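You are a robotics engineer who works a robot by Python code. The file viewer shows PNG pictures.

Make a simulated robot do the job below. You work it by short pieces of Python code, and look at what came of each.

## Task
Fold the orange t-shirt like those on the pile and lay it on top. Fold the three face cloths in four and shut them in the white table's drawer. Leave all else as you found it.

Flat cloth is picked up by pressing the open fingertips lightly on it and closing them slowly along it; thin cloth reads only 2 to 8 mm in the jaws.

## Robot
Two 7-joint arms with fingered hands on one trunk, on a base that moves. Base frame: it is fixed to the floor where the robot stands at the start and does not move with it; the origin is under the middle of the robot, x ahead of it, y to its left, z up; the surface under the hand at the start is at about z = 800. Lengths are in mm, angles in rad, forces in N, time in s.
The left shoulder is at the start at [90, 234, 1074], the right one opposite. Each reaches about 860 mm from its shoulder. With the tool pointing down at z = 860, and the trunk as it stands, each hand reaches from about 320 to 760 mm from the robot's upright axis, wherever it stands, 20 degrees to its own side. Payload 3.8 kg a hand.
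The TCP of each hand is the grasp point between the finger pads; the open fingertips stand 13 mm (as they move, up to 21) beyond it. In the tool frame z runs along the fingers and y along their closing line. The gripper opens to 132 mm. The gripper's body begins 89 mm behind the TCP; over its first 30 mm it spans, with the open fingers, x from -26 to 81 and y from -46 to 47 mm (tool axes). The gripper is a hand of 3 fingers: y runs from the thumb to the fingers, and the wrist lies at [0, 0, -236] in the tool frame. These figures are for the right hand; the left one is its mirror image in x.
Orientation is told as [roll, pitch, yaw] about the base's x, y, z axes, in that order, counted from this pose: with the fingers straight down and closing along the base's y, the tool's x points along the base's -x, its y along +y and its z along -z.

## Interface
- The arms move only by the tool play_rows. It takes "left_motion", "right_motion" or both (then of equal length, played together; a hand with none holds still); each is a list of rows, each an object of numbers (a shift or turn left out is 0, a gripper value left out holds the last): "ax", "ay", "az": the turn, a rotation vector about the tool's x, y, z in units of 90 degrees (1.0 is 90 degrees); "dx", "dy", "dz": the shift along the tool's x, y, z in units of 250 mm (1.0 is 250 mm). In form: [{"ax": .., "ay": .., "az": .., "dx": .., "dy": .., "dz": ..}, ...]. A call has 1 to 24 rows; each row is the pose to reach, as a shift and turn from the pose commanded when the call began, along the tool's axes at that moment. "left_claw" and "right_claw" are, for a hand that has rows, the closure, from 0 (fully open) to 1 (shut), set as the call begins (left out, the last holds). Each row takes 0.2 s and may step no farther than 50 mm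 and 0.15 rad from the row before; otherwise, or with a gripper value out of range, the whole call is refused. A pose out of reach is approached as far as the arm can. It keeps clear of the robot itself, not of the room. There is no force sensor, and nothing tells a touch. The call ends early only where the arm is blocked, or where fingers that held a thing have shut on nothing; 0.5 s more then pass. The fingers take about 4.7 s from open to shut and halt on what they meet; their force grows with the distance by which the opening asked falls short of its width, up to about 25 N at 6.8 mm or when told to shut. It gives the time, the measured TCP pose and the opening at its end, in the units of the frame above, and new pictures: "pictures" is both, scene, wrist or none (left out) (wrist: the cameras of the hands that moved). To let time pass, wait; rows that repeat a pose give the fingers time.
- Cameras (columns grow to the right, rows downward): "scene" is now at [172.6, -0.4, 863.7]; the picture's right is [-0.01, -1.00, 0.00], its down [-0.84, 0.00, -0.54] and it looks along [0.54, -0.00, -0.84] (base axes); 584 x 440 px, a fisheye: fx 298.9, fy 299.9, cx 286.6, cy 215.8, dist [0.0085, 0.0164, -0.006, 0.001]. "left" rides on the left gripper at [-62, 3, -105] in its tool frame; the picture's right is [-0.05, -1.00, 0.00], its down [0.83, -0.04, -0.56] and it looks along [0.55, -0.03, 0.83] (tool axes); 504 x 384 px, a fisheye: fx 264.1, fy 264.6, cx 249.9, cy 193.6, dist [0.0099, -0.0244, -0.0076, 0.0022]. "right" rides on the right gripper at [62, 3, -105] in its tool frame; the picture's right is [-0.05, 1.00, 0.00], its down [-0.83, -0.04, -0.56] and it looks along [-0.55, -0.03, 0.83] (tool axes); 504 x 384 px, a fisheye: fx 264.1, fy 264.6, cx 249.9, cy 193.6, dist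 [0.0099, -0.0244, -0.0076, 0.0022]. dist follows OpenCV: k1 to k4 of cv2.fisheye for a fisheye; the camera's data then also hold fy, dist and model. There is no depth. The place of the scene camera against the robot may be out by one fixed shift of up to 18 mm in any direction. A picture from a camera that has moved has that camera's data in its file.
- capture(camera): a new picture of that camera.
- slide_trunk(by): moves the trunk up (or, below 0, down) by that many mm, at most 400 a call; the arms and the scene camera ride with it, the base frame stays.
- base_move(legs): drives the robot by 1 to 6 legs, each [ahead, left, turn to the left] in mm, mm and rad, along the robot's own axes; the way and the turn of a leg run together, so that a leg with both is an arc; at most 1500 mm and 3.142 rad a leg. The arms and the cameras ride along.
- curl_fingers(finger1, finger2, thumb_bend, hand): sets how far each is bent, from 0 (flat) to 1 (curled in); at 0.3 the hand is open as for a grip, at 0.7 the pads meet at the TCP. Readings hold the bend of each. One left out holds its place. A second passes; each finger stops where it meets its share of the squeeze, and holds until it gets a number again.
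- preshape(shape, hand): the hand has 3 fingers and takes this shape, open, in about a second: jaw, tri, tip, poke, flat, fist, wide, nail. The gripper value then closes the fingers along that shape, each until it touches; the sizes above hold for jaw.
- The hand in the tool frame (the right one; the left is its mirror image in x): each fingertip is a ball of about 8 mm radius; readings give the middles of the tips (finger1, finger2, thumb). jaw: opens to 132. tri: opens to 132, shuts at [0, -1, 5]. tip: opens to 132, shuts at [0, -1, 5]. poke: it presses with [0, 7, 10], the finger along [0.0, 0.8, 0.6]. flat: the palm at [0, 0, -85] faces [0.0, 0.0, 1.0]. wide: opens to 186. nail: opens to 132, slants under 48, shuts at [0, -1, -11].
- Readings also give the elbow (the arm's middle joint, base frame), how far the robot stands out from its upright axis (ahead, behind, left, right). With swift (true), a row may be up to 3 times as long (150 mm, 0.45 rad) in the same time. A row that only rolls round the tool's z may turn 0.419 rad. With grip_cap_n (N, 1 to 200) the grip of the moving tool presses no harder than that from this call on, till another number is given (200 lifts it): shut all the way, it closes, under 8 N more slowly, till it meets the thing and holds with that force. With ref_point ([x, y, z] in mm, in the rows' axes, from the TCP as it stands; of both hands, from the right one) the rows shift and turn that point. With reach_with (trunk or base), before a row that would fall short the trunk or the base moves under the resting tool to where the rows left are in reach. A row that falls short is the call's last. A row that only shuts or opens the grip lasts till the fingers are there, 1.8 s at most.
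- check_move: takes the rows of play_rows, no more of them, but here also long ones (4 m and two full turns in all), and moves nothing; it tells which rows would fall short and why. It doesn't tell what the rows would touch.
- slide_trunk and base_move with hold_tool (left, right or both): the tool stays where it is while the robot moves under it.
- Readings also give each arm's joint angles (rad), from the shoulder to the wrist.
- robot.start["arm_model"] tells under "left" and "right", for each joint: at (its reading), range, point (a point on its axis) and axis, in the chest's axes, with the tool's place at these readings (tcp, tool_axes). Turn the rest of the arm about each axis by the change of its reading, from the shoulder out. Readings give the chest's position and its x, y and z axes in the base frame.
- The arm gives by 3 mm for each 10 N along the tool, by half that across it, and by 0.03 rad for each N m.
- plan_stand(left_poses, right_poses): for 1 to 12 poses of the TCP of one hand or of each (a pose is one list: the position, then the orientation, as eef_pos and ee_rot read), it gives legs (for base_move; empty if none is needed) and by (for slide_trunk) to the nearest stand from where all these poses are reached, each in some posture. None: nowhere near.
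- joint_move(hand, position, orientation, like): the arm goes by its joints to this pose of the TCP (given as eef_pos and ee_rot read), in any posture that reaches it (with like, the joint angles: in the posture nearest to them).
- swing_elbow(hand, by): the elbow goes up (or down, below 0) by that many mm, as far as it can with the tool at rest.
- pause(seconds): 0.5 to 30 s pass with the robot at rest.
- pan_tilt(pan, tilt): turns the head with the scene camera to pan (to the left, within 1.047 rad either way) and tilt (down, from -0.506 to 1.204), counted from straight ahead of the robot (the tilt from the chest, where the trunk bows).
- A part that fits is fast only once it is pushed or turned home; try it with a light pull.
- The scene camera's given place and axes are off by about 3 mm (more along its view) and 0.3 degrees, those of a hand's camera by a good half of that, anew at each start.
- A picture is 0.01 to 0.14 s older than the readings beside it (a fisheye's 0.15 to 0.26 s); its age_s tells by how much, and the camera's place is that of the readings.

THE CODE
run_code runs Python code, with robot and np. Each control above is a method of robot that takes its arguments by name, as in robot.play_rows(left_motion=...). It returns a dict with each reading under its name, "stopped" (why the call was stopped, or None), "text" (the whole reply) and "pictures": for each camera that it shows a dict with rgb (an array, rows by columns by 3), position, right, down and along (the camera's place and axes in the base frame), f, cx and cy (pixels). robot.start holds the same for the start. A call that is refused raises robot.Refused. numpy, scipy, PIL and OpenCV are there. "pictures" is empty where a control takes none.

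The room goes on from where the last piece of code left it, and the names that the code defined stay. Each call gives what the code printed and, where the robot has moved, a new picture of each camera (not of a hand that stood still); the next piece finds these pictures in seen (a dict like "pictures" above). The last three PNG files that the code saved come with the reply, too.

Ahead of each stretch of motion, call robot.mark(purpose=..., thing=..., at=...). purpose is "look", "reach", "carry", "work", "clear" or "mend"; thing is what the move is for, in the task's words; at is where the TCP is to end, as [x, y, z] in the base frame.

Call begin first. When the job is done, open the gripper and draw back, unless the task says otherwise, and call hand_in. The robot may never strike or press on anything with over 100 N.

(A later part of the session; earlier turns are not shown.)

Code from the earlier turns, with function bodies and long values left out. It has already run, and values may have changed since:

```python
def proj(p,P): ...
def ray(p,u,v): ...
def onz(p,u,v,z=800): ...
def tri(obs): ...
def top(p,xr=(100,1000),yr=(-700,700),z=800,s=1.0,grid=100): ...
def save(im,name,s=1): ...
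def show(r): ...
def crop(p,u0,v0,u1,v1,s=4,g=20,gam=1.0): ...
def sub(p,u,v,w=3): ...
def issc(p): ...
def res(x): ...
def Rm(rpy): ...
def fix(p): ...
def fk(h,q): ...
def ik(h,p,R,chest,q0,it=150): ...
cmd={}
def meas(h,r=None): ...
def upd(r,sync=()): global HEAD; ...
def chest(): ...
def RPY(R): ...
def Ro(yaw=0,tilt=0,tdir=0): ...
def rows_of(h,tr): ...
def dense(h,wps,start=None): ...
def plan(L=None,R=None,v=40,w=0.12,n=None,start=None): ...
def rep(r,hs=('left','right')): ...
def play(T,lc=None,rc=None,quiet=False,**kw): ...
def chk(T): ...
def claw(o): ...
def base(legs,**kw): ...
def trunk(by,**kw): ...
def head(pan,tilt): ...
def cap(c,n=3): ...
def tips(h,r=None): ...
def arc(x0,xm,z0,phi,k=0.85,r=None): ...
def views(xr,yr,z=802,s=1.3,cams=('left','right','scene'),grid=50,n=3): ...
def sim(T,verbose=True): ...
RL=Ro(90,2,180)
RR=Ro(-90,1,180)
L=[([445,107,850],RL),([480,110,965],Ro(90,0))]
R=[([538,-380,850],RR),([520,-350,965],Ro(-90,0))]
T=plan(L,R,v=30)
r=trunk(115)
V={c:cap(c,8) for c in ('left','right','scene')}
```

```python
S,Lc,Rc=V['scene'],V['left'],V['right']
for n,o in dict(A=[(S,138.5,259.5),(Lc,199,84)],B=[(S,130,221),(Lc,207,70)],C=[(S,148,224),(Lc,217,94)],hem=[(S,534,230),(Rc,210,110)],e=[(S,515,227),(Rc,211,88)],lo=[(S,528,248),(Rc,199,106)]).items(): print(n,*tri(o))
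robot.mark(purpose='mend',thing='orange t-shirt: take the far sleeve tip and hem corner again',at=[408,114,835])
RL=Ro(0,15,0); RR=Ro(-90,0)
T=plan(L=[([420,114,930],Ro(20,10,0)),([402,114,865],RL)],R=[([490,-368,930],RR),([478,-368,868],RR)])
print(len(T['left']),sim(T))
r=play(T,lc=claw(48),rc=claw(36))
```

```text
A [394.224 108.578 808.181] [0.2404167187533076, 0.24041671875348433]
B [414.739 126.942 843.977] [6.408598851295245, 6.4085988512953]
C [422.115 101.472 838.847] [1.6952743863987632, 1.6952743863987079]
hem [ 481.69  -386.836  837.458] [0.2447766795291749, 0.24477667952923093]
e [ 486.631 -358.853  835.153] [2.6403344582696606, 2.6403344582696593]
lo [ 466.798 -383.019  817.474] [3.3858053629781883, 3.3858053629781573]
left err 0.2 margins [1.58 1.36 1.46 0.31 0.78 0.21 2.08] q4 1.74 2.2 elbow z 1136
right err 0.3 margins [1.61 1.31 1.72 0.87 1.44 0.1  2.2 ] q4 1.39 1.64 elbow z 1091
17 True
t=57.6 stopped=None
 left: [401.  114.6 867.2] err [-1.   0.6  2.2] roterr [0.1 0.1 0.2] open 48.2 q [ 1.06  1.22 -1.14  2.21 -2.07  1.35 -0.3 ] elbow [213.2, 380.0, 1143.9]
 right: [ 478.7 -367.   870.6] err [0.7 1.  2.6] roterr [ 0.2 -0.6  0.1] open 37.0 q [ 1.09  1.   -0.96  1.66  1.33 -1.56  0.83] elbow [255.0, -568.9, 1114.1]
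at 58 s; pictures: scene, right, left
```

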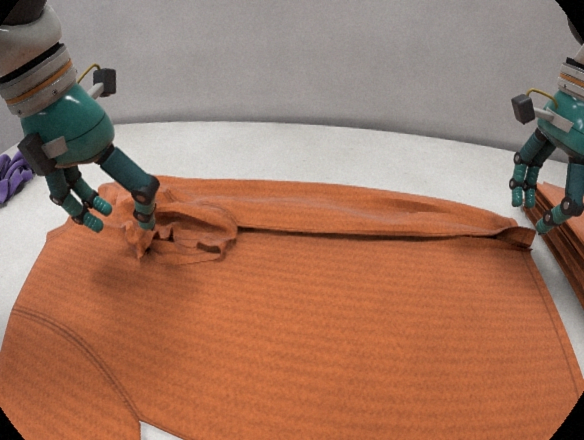

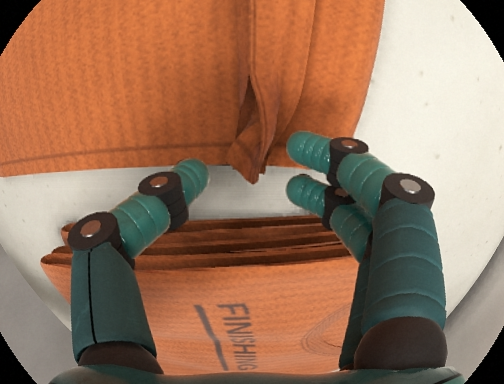

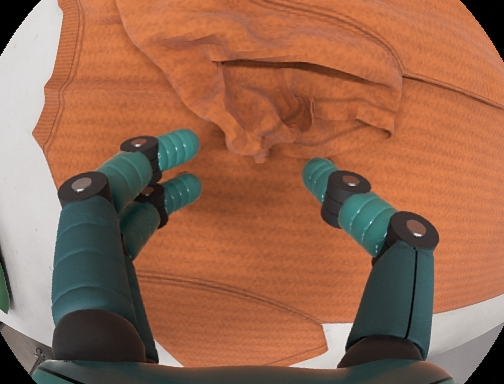

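```python
T=plan(L=[([409,115,827],RL)],R=[([480,-368,828],RR)],n=4)
r=play(T,quiet=True)
T=dict(left=[cmd['left']]*8,right=[cmd['right']]*8)
r=play(T,lc=1,rc=1,pictures='wrist'); print(r['left_fingertips'],r['right_fingertips'])
save(np.hstack([r['pictures']['left']['rgb'],r['pictures']['right']['rgb']]),'a.png',1.4)
L=[([450,116,930],Ro(0,15,0)),([585,115,1055],Ro(0,15,0)),([665,112,1135],Ro(0,25,0))]
R=[([500,-370,880],RR),([550,-373,945],RR),([573,-376,1030],Ro(-90,10,0))]
T=plan(L,R,v=30); print(len(T['left']),sim(T)); chk(T)
```

```text
t=63.3 stopped=None
 left: [408.2 115.5 829.7] err [-0.8  0.5  2.7] roterr [0.2 0.1 0.3] open 0.0 q [ 1.    1.17 -1.18  2.14 -2.15  1.3  -0.31] elbow [213.9, 374.0, 1123.1]
 right: [ 481.2 -367.1  830.8] err [1.2 0.9 2.8] roterr [ 0.2 -0.6 -0. ] open 0.0 q [ 1.05  0.96 -0.99  1.61  1.28 -1.5   0.81] elbow [253.1, -562.0, 1095.0]
[[-11.5, 4.2, 7.2], [11.6, 2.4, 5.0], [0.2, -7.0, 4.7]] [[12.6, 5.0, 6.0], [-11.7, 4.3, 6.2], [0.3, -7.3, 4.1]]
left err 0.2 margins [1.28 1.27 1.39 0.37 0.72 0.42 2.01] q4 1.1 2.14 elbow z 1125
right err 0.3 margins [1.57 1.3  1.57 0.92 1.47 0.31 2.2 ] q4 1.33 1.6 elbow z 1096
17 True
every row is in reach
left fingertips at the last pose, as now bent (base frame): [[678.0, 116.0, 1137.0], [655.0, 115.0, 1128.0], [666.0, 104.0, 1133.0]]
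right fingertips at the last pose, as now bent (base frame): [[578.0, -364.0, 1029.0], [578.0, -388.0, 1029.0], [567.0, -376.0, 1029.0]]
at 64 s; pictures: scene, right, left, a.png
```

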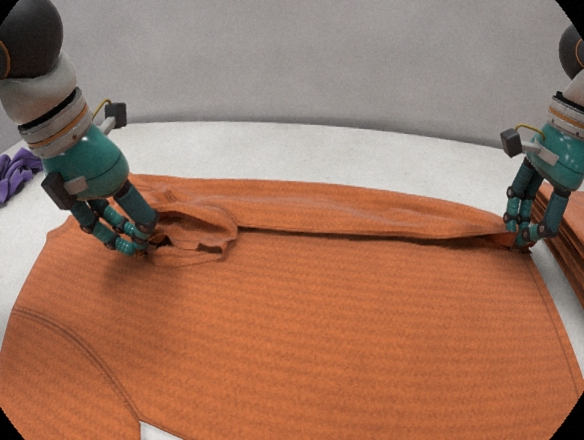

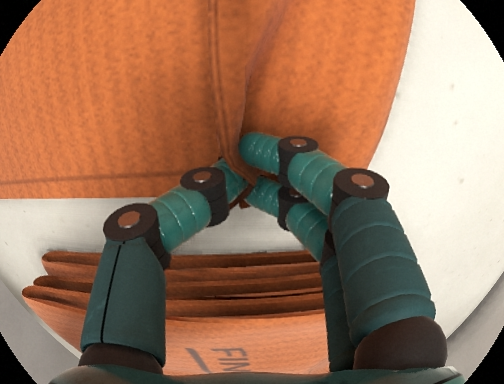

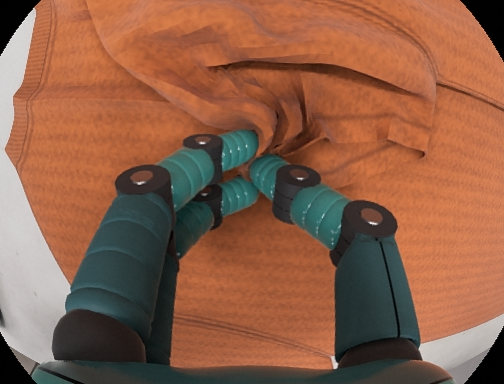

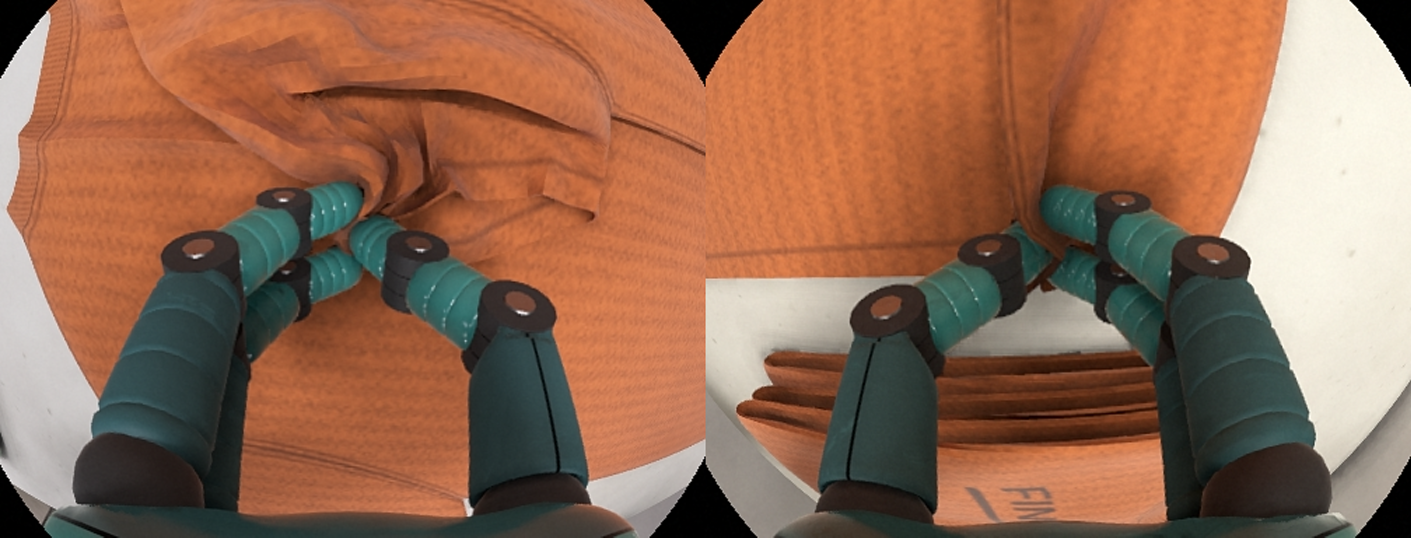

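```python
robot.mark(purpose='mend',thing='orange t-shirt: draw the far side out straight',at=[665,112,1135])
r=play(T)
S=cap('scene',5); save(S['rgb'],'a.png',2)
```

```text
t=68.7 stopped=None
 left: [ 664.   112.1 1137.9] err [-1.   0.1  2.9] roterr [ 0.3 -0.2 -0.1] open 0.0 q [ 1.68  0.87 -1.01  1.1  -1.82  1.54 -1.  ] elbow [316.1, 249.9, 1255.1]
 right: [ 572.9 -375.9 1034.3] err [-0.1  0.1  4.3] roterr [ 0.  -0.4  0.1] open 0.0 q [ 1.41  0.98 -0.9   1.4   1.38 -1.69  0.68] elbow [290.9, -539.0, 1194.0]
at 70 s; pictures: scene, right, left, a.png
```

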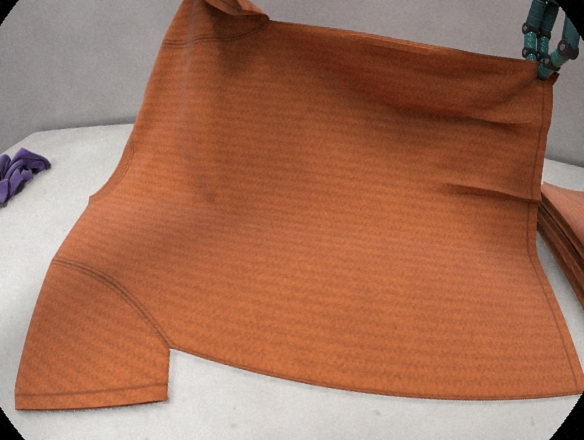

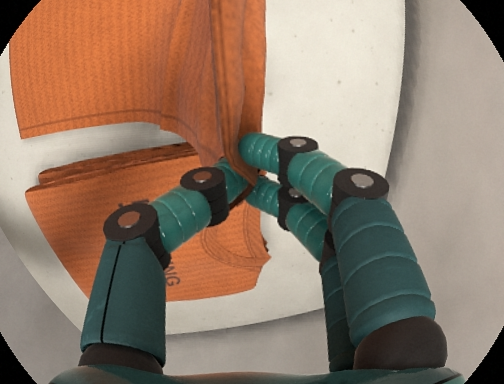

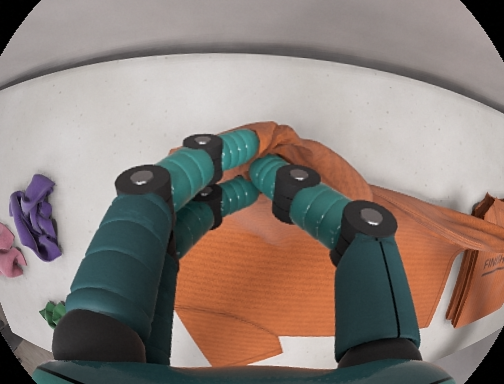

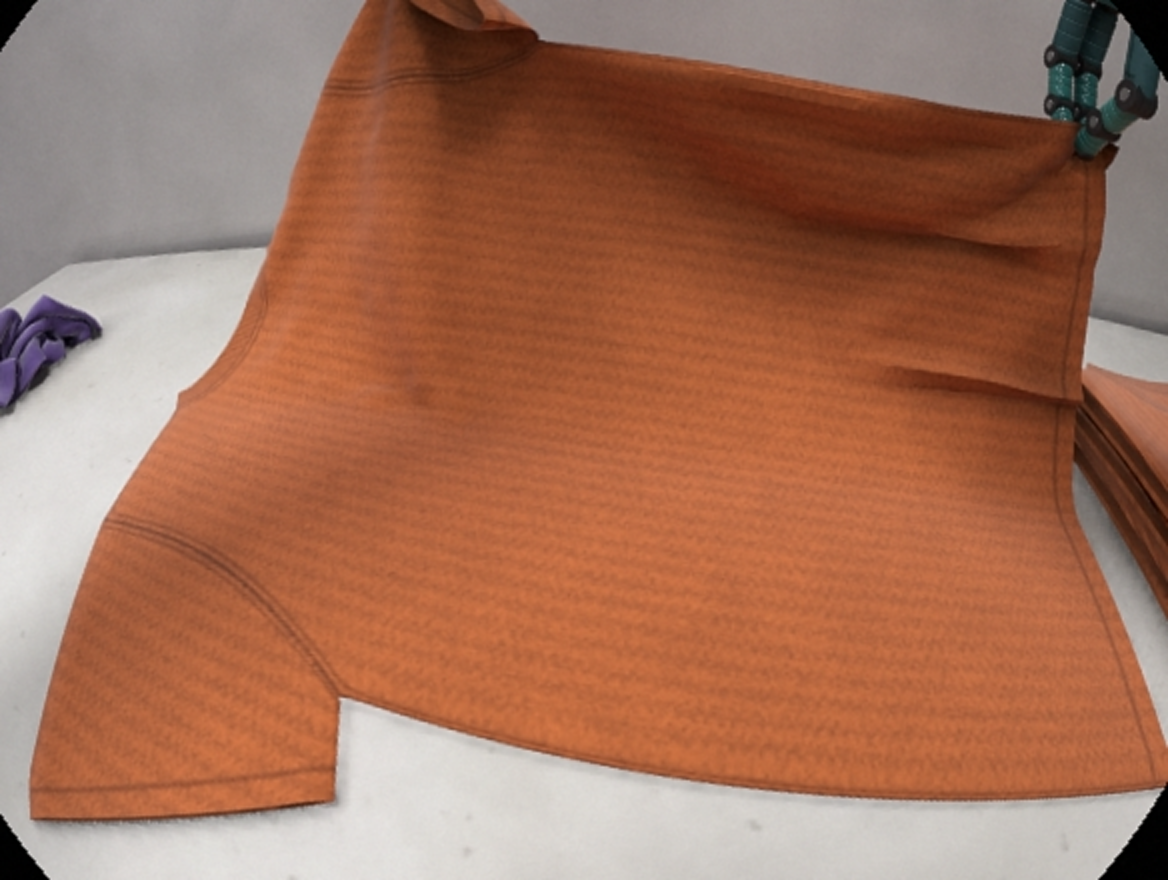

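```python
V=views((100,750),(-500,400),s=1.4,z=803,cams=('left','right','scene'))
for n,uv in dict(armpit=(170.5,347.5),slv=(167,400),tip=(15.5,409.5),sh=(52.5,259.5),hem=(582,393.5),mid=(400,397.5)).items(): print(n,onz(S,*uv,803))
print(onz(V['right'],20,139,803))
```

```text
armpit [301.624  25.588 803.   ]
slv [253.887  10.674 803.   ]
tip [184.853 152.834 803.   ]
sh [367.668 244.8   803.   ]
hem [ 267.312 -375.898  803.   ]
mid [ 284.213 -173.237  803.   ]
[ 264.416 -382.329  803.   ]
at 70 s; pictures: a.png, b.png, c.png
```

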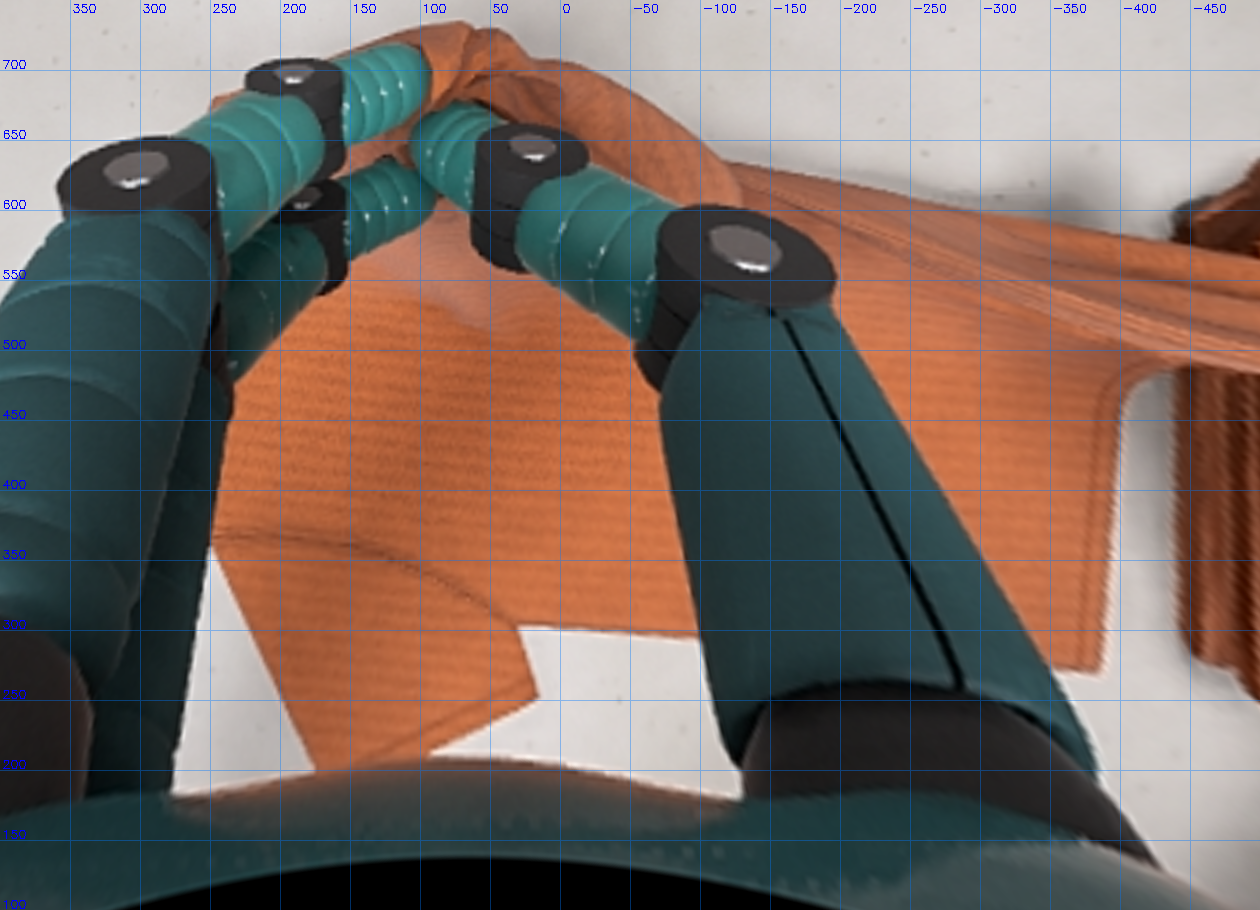

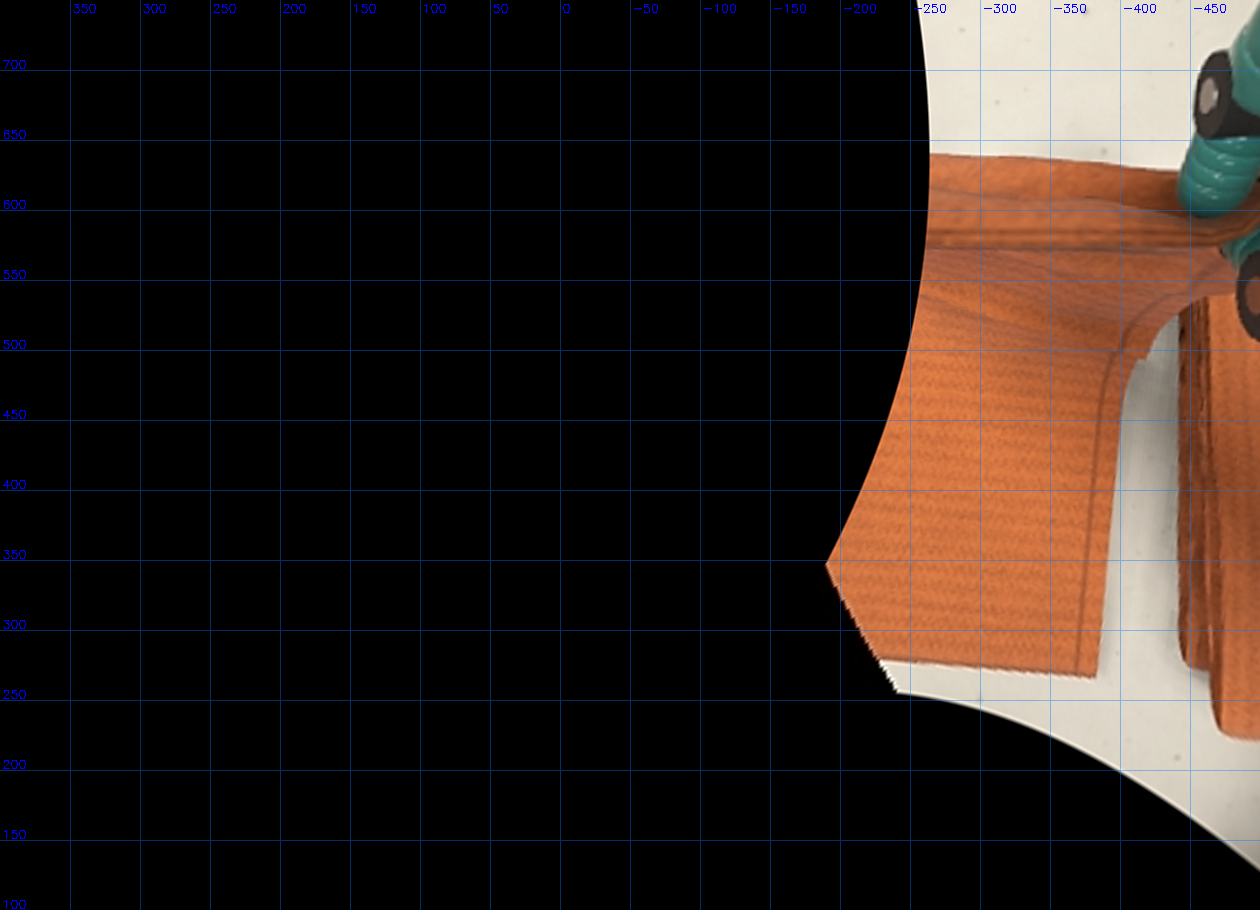

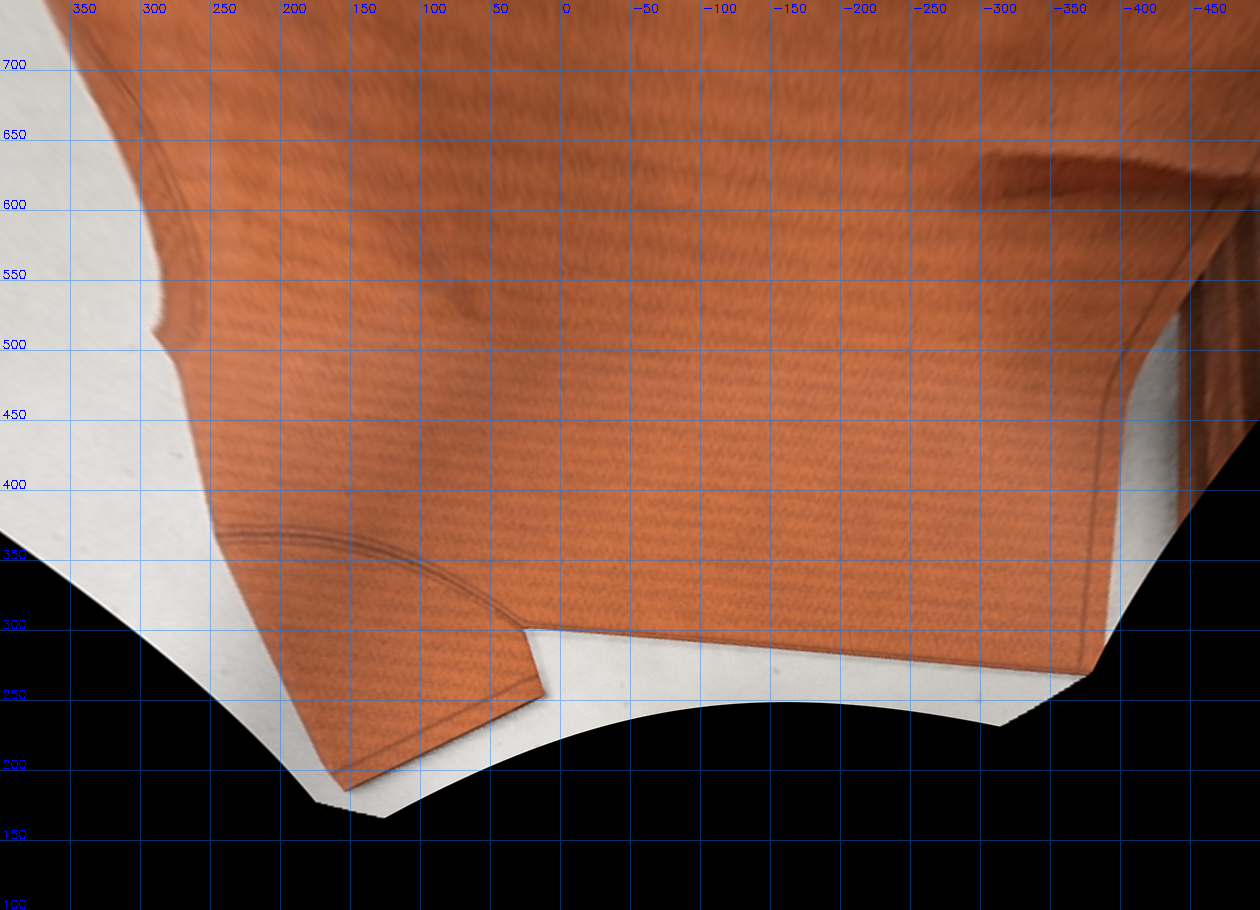

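```python
O=np.array([552,4.]); a=np.radians(-5); U=np.array([np.cos(a),np.sin(a)]); W=np.array([-np.sin(a),np.cos(a)])
def sp(u,v,h): return np.r_[O+u*U+v*W,802+h]
robot.mark(purpose='work',thing='orange t-shirt: fold the far side over',at=sp(-85,112,30).round().tolist())
L=[(sp(165,112,272),Ro(-5,35,-5)),(sp(200,112,208),Ro(-5,42,-5))]
R=[(sp(125,-398,150),Ro(-95,18,-5)),(sp(184,-398,80),Ro(-95,25,-5))]
for phi,tl,tr in ((95,35,28),(120,35,35),(145,38,40),(160,40,43),(172,42,45)):
    c,s=np.cos(np.radians(phi)),np.sin(np.radians(phi))
    L.append((sp(135+220*c,112,max(218*s,30)),Ro(-5,tl,-5))); R.append((sp(135+97*c,-398,14+80*s),Ro(-95,tr,-5)))
T=plan(L,R,v=32); print(len(T['left']),sim(T),L[-1][0],R[-1][0]); chk(T)
```

```text
left err 0.3 margins [1.29 1.12 1.41 0.35 0.08 0.49 1.91] q4 0.94 2.16 elbow z 1093
right err 0.2 margins [1.57 1.11 1.55 0.65 1.49 0.34 1.69] q4 0.86 1.86 elbow z 1063
22 True [479.218 122.795 832.34 ] [ 556.108 -395.88   827.134]
every row is in reach
left fingertips at the last pose, as now bent (base frame): [[493.0, 126.0, 838.0], [473.0, 127.0, 823.0], [481.0, 115.0, 831.0]]
right fingertips at the last pose, as now bent (base frame): [[566.0, -384.0, 829.0], [564.0, -408.0, 829.0], [556.0, -395.0, 823.0]]
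at 70 s; pictures: scene
```

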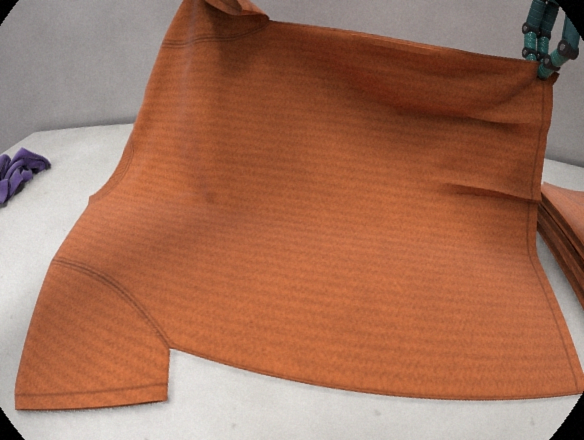

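```python
L=L[:2]+[(p,Ro(-5,t,-5)) for (p,_),t in zip(L[2:],(35,32,30,28,27))]
T=plan(L,R,v=32); print(sim(T))
r=play(T)
V=views((150,800),(-500,400),s=1.4,z=805,cams=('left','right','scene'))
```

```text
left err 0.3 margins [1.29 1.12 1.4  0.46 0.53 0.49 1.91] q4 0.94 2.05 elbow z 1116
right err 0.2 margins [1.57 1.11 1.55 0.65 1.49 0.34 1.69] q4 0.86 1.86 elbow z 1063
True
t=74.6 stopped=None
 left: [478.5 122.8 834.8] err [-0.718  0.005  2.46 ] roterr [0. 0. 0.] open 0.0 q [ 0.98  1.16 -1.15  2.03 -2.33  1.13 -0.44] elbow [211.0, 375.0, 1116.0]
 right: [ 557.2 -394.9  830.6] err [1.092 0.98  3.466] roterr [ 0.1 -0.6 -0.1] open 0.0 q [ 0.8   1.04 -1.01  1.86  0.35 -1.06  1.31] elbow [196.0, -598.9, 1063.0]
at 78 s; pictures: scene, right, left, a.png, b.png, c.png
```

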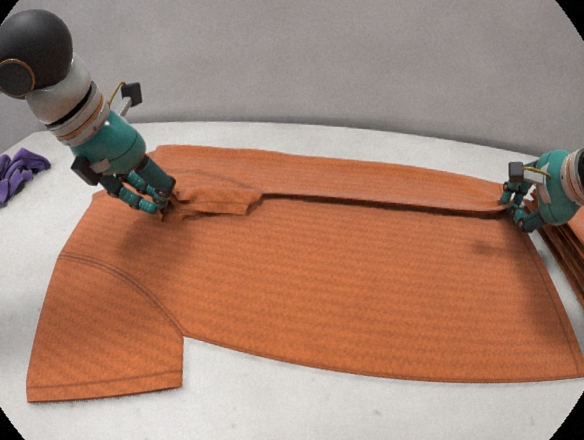

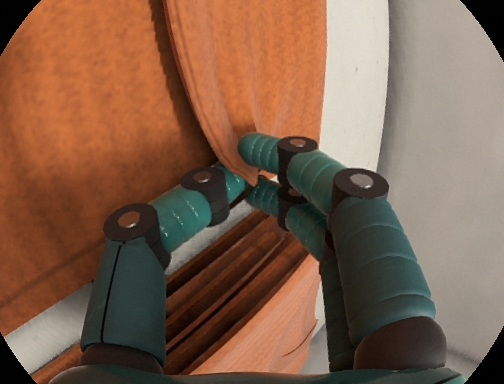

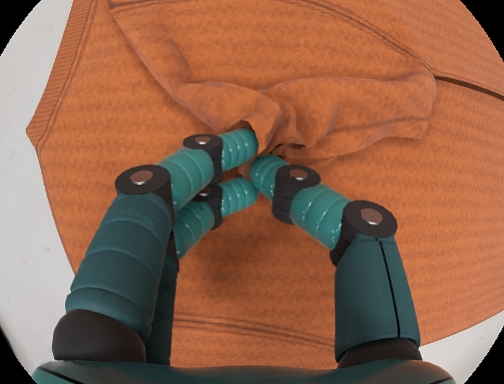

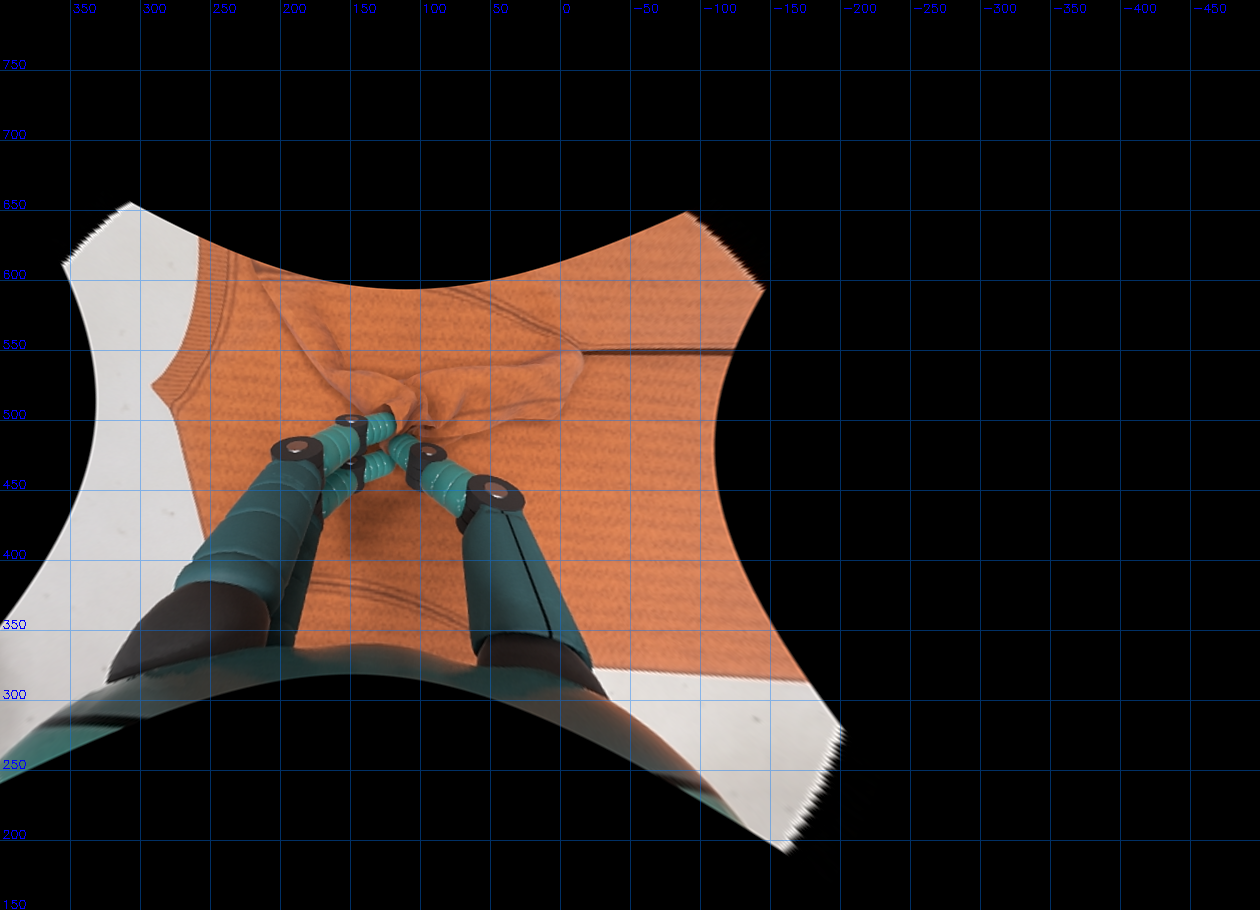

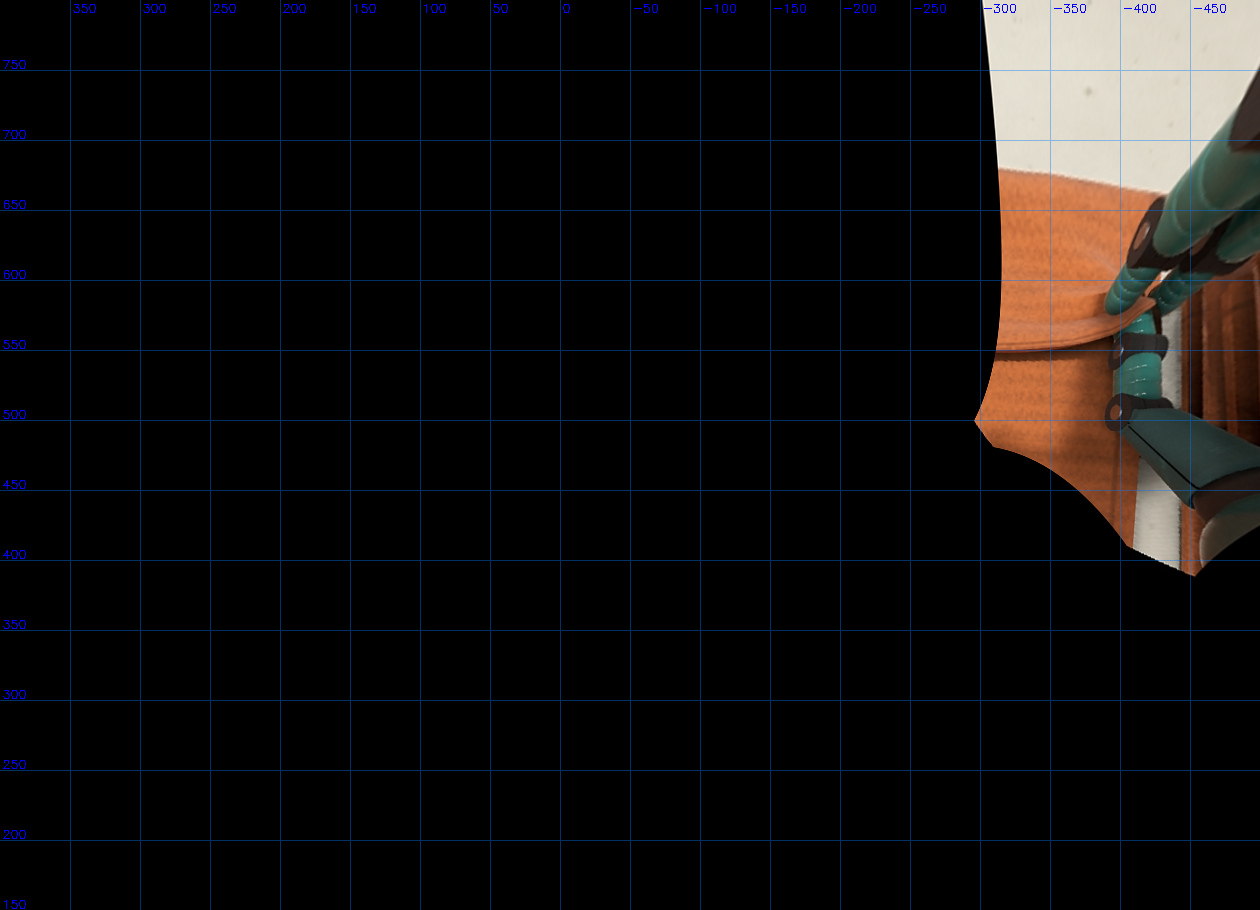

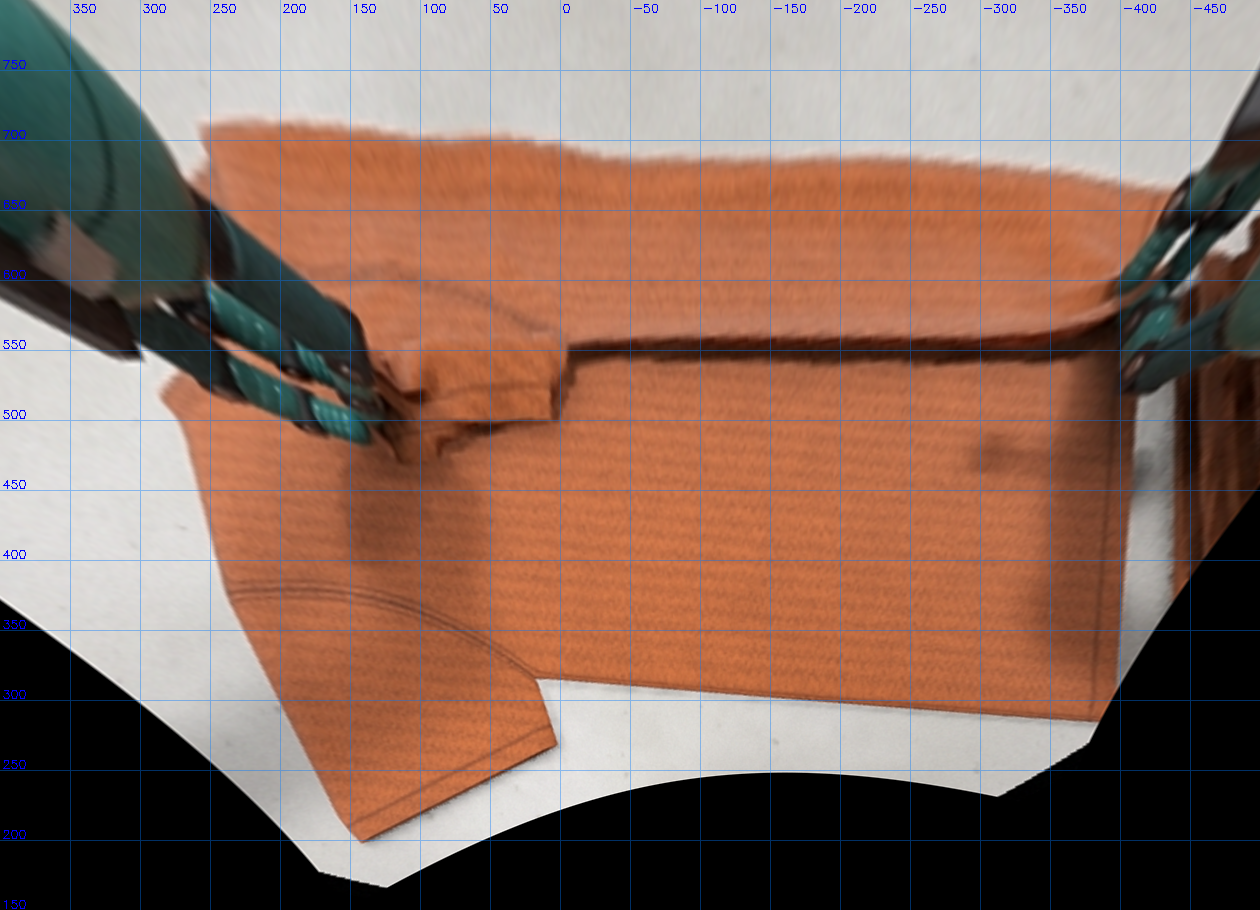

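```python
O=np.array([566,-2.]); a=np.radians(-4.2); U=np.array([np.cos(a),np.sin(a)]); W=np.array([-np.sin(a),np.cos(a)])
robot.mark(purpose='mend',thing='orange t-shirt: set the far fold to the pile\'s width',at=sp(-58,117,28).round().tolist())
vl,vr=117,-392
L=[(sp(-35,vl,135),Ro(-5,27,-5)),(sp(85,vl,208),Ro(-5,30,-5)),(sp(195,vl,175),Ro(-5,42,-5))]
R=[(sp(55,vr,72),Ro(-95,38,-5)),(sp(115,vr,102),Ro(-95,28,-5)),(sp(180,vr,80),Ro(-95,28,-5))]
for phi,tl,tr in ((95,35,28),(120,32,35),(145,30,40),(160,28,43),(172,27,45)):
    c,s=np.cos(np.radians(phi)),np.sin(np.radians(phi))
    L.append((sp(136+194*c,vl,max(192*s,27)),Ro(-5,tl,-5))); R.append((sp(136+100*c,vr,13+80*s),Ro(-95,tr,-5)))
T=plan(L,R,v=40); print(len(T['left']),sim(T),L[-1][0],R[-1][0])
r=play(T)
V=views((150,800),(-500,400),s=1.4,z=805,cams=('left','scene'))
```

```text
left err 0.2 margins [1.53 1.07 1.41 0.49 0.55 0.73 1.9 ] q4 0.85 2.02 elbow z 1109
right err 0.2 margins [1.67 1.09 1.52 0.66 1.78 0.83 1.71] q4 0.81 1.86 elbow z 1066
23 True [518.608 118.795 829.   ] [ 574.165 -395.655  826.134]
t=83.5 stopped=None
 left: [518.  119.5 831.8] err [-0.608  0.705  2.8  ] roterr [-0.1 -0.5  0.2] open 0.0 q [ 1.02  1.09 -1.16  1.87 -2.29  1.1  -0.51] elbow [230.1, 357.9, 1110.0]
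 right: [ 575.5 -394.8  829.6] err [1.335 0.855 3.466] roterr [-0.1 -0.6 -0.2] open 0.0 q [ 0.84  1.02 -1.03  1.79  0.37 -1.03  1.3 ] elbow [207.9, -591.2, 1065.0]
at 86 s; pictures: scene, right, left, a.png, b.png
```

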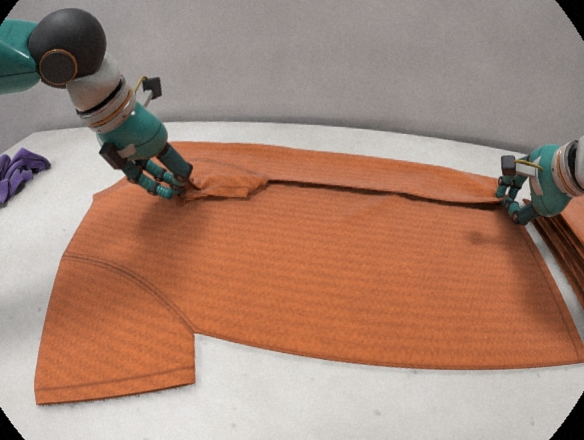

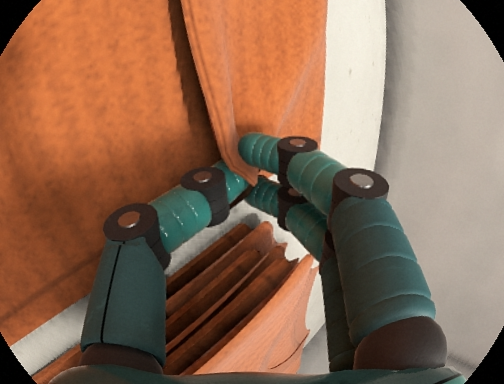

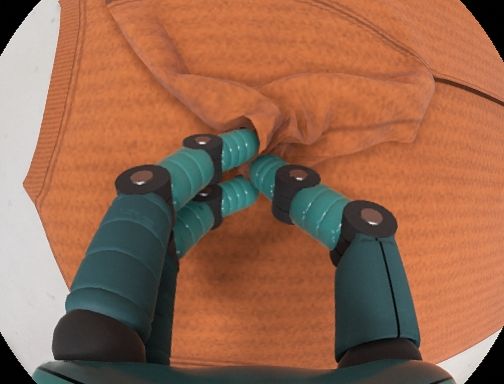

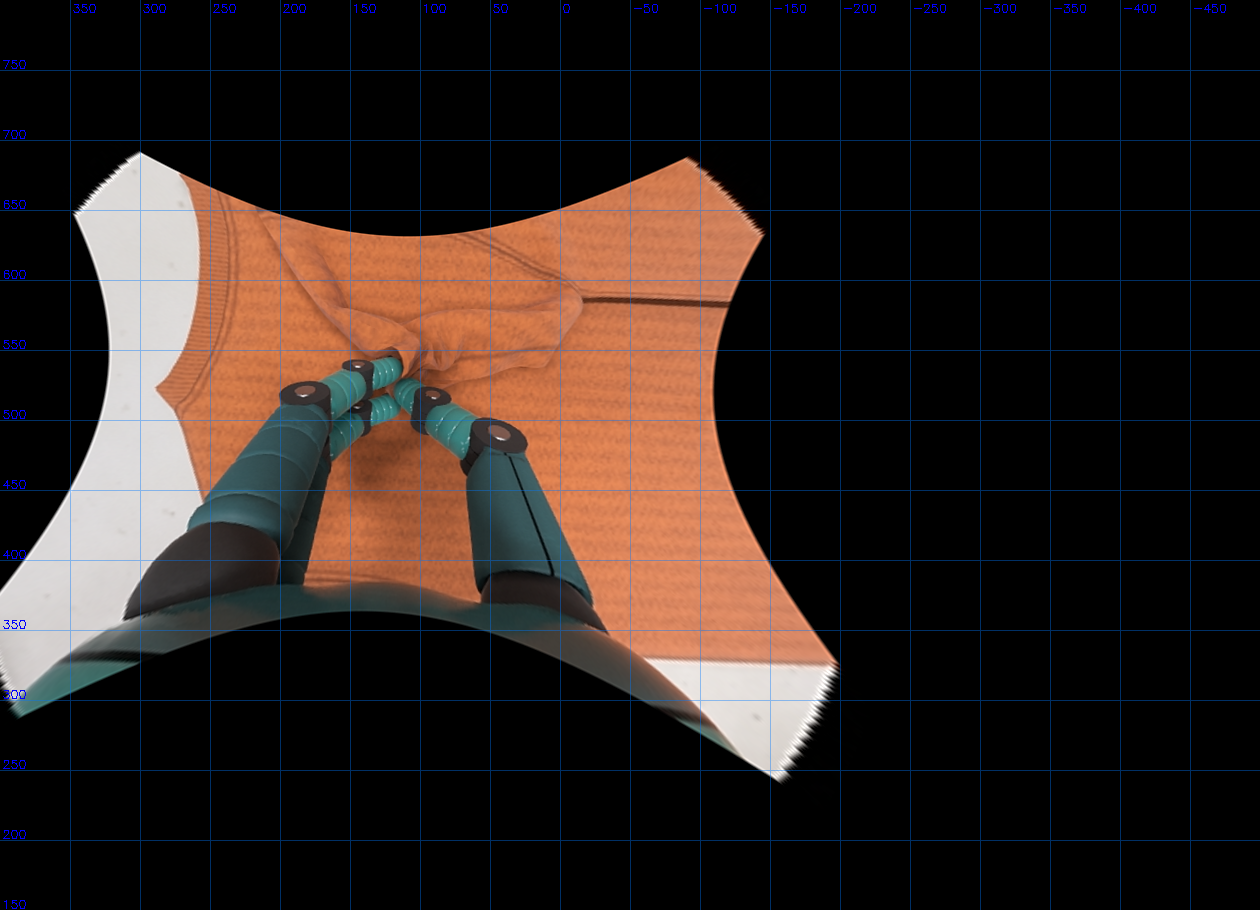

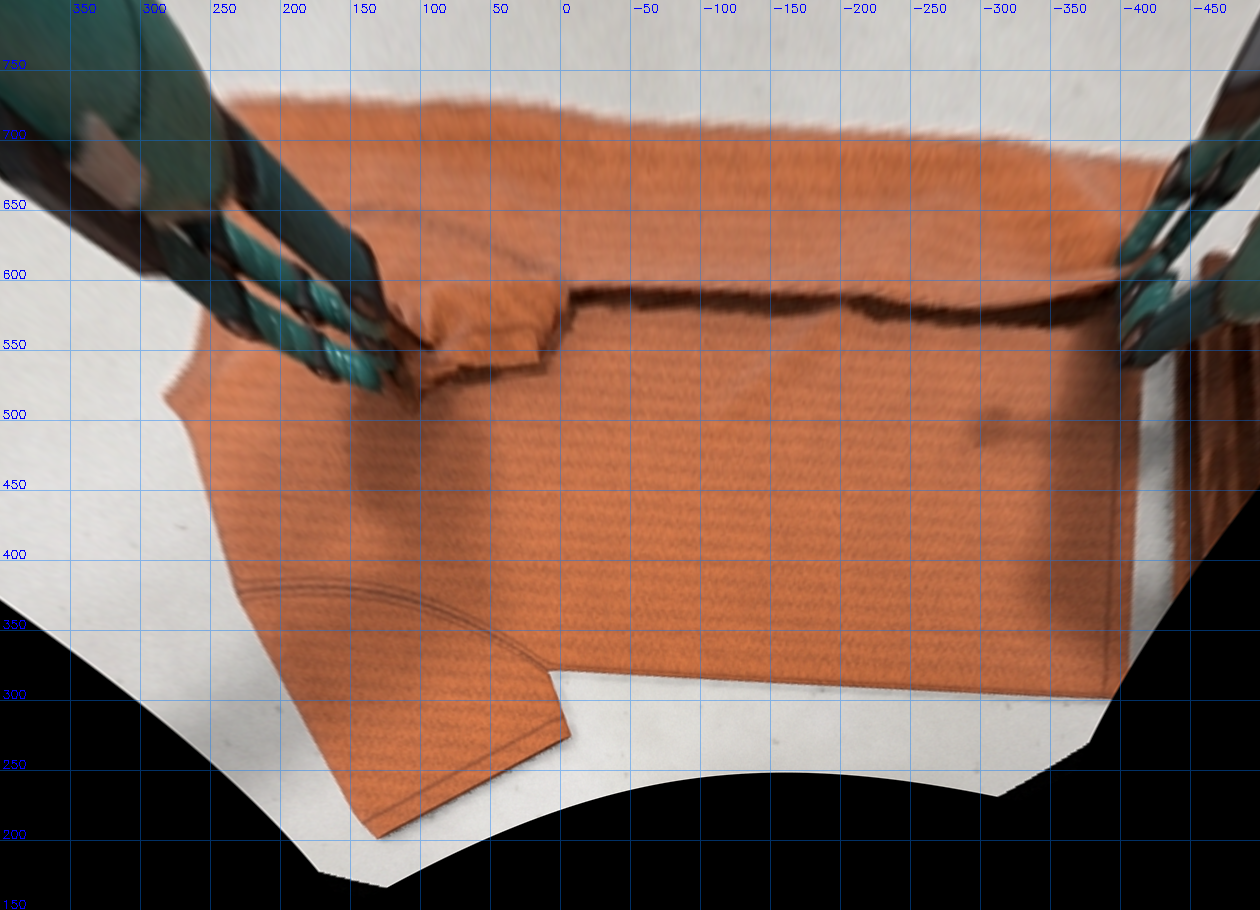

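```python
robot.mark(purpose='clear',thing='orange t-shirt',at=[480,140,950])
pl,Rl=cmd['left']; pr,Rr=cmd['right']
T1=plan([(pl+[0,0,0],Rl)],[(pr+[5,0,9],Rr)],n=5)
L=[(pl+[-12,0,25],Rl),([480,140,950],Ro(40,0))]
R=[(pr+[-22,0,40],Rr),([490,-385,950],Ro(-92,0))]
T2=plan(L,R,start={h:T1[h][-1] for h in T1},v=35)
T={h:T1[h]+T2[h] for h in T1}; print(len(T['left']),sim(T))
r=play(T,lc=claw(30),rc=claw(30))
V=views((150,800),(-500,400),s=1.4,z=805,cams=('left','right','scene'))
```

```text
left err 0.3 margins [1.72 1.44 1.41 0.56 0.58 0.36 2.48] q4 1.69 1.95 elbow z 1109
right err 0.2 margins [1.71 1.37 1.53 0.53 1.37 0.36 1.71] q4 1.63 1.98 elbow z 1066
17 True
t=90.0 stopped=None
 left: [479.2 140.3 952.9] err [-0.8  0.3  2.9] roterr [ 0.1 -0.3  0.1] open 31.9 q [ 1.26  1.1  -1.    1.7  -1.64  1.64 -0.03] elbow [258.9, 342.1, 1171.0]
 right: [ 490.2 -384.4  952.5] err [0.2 0.6 2.5] roterr [ 0.2 -0.4 -0.2] open 31.4 q [ 1.24  1.08 -0.95  1.64  1.48 -1.66  0.83] elbow [259.0, -575.0, 1163.9]
at 90 s; pictures: scene, right, left, a.png, b.png, c.png
```

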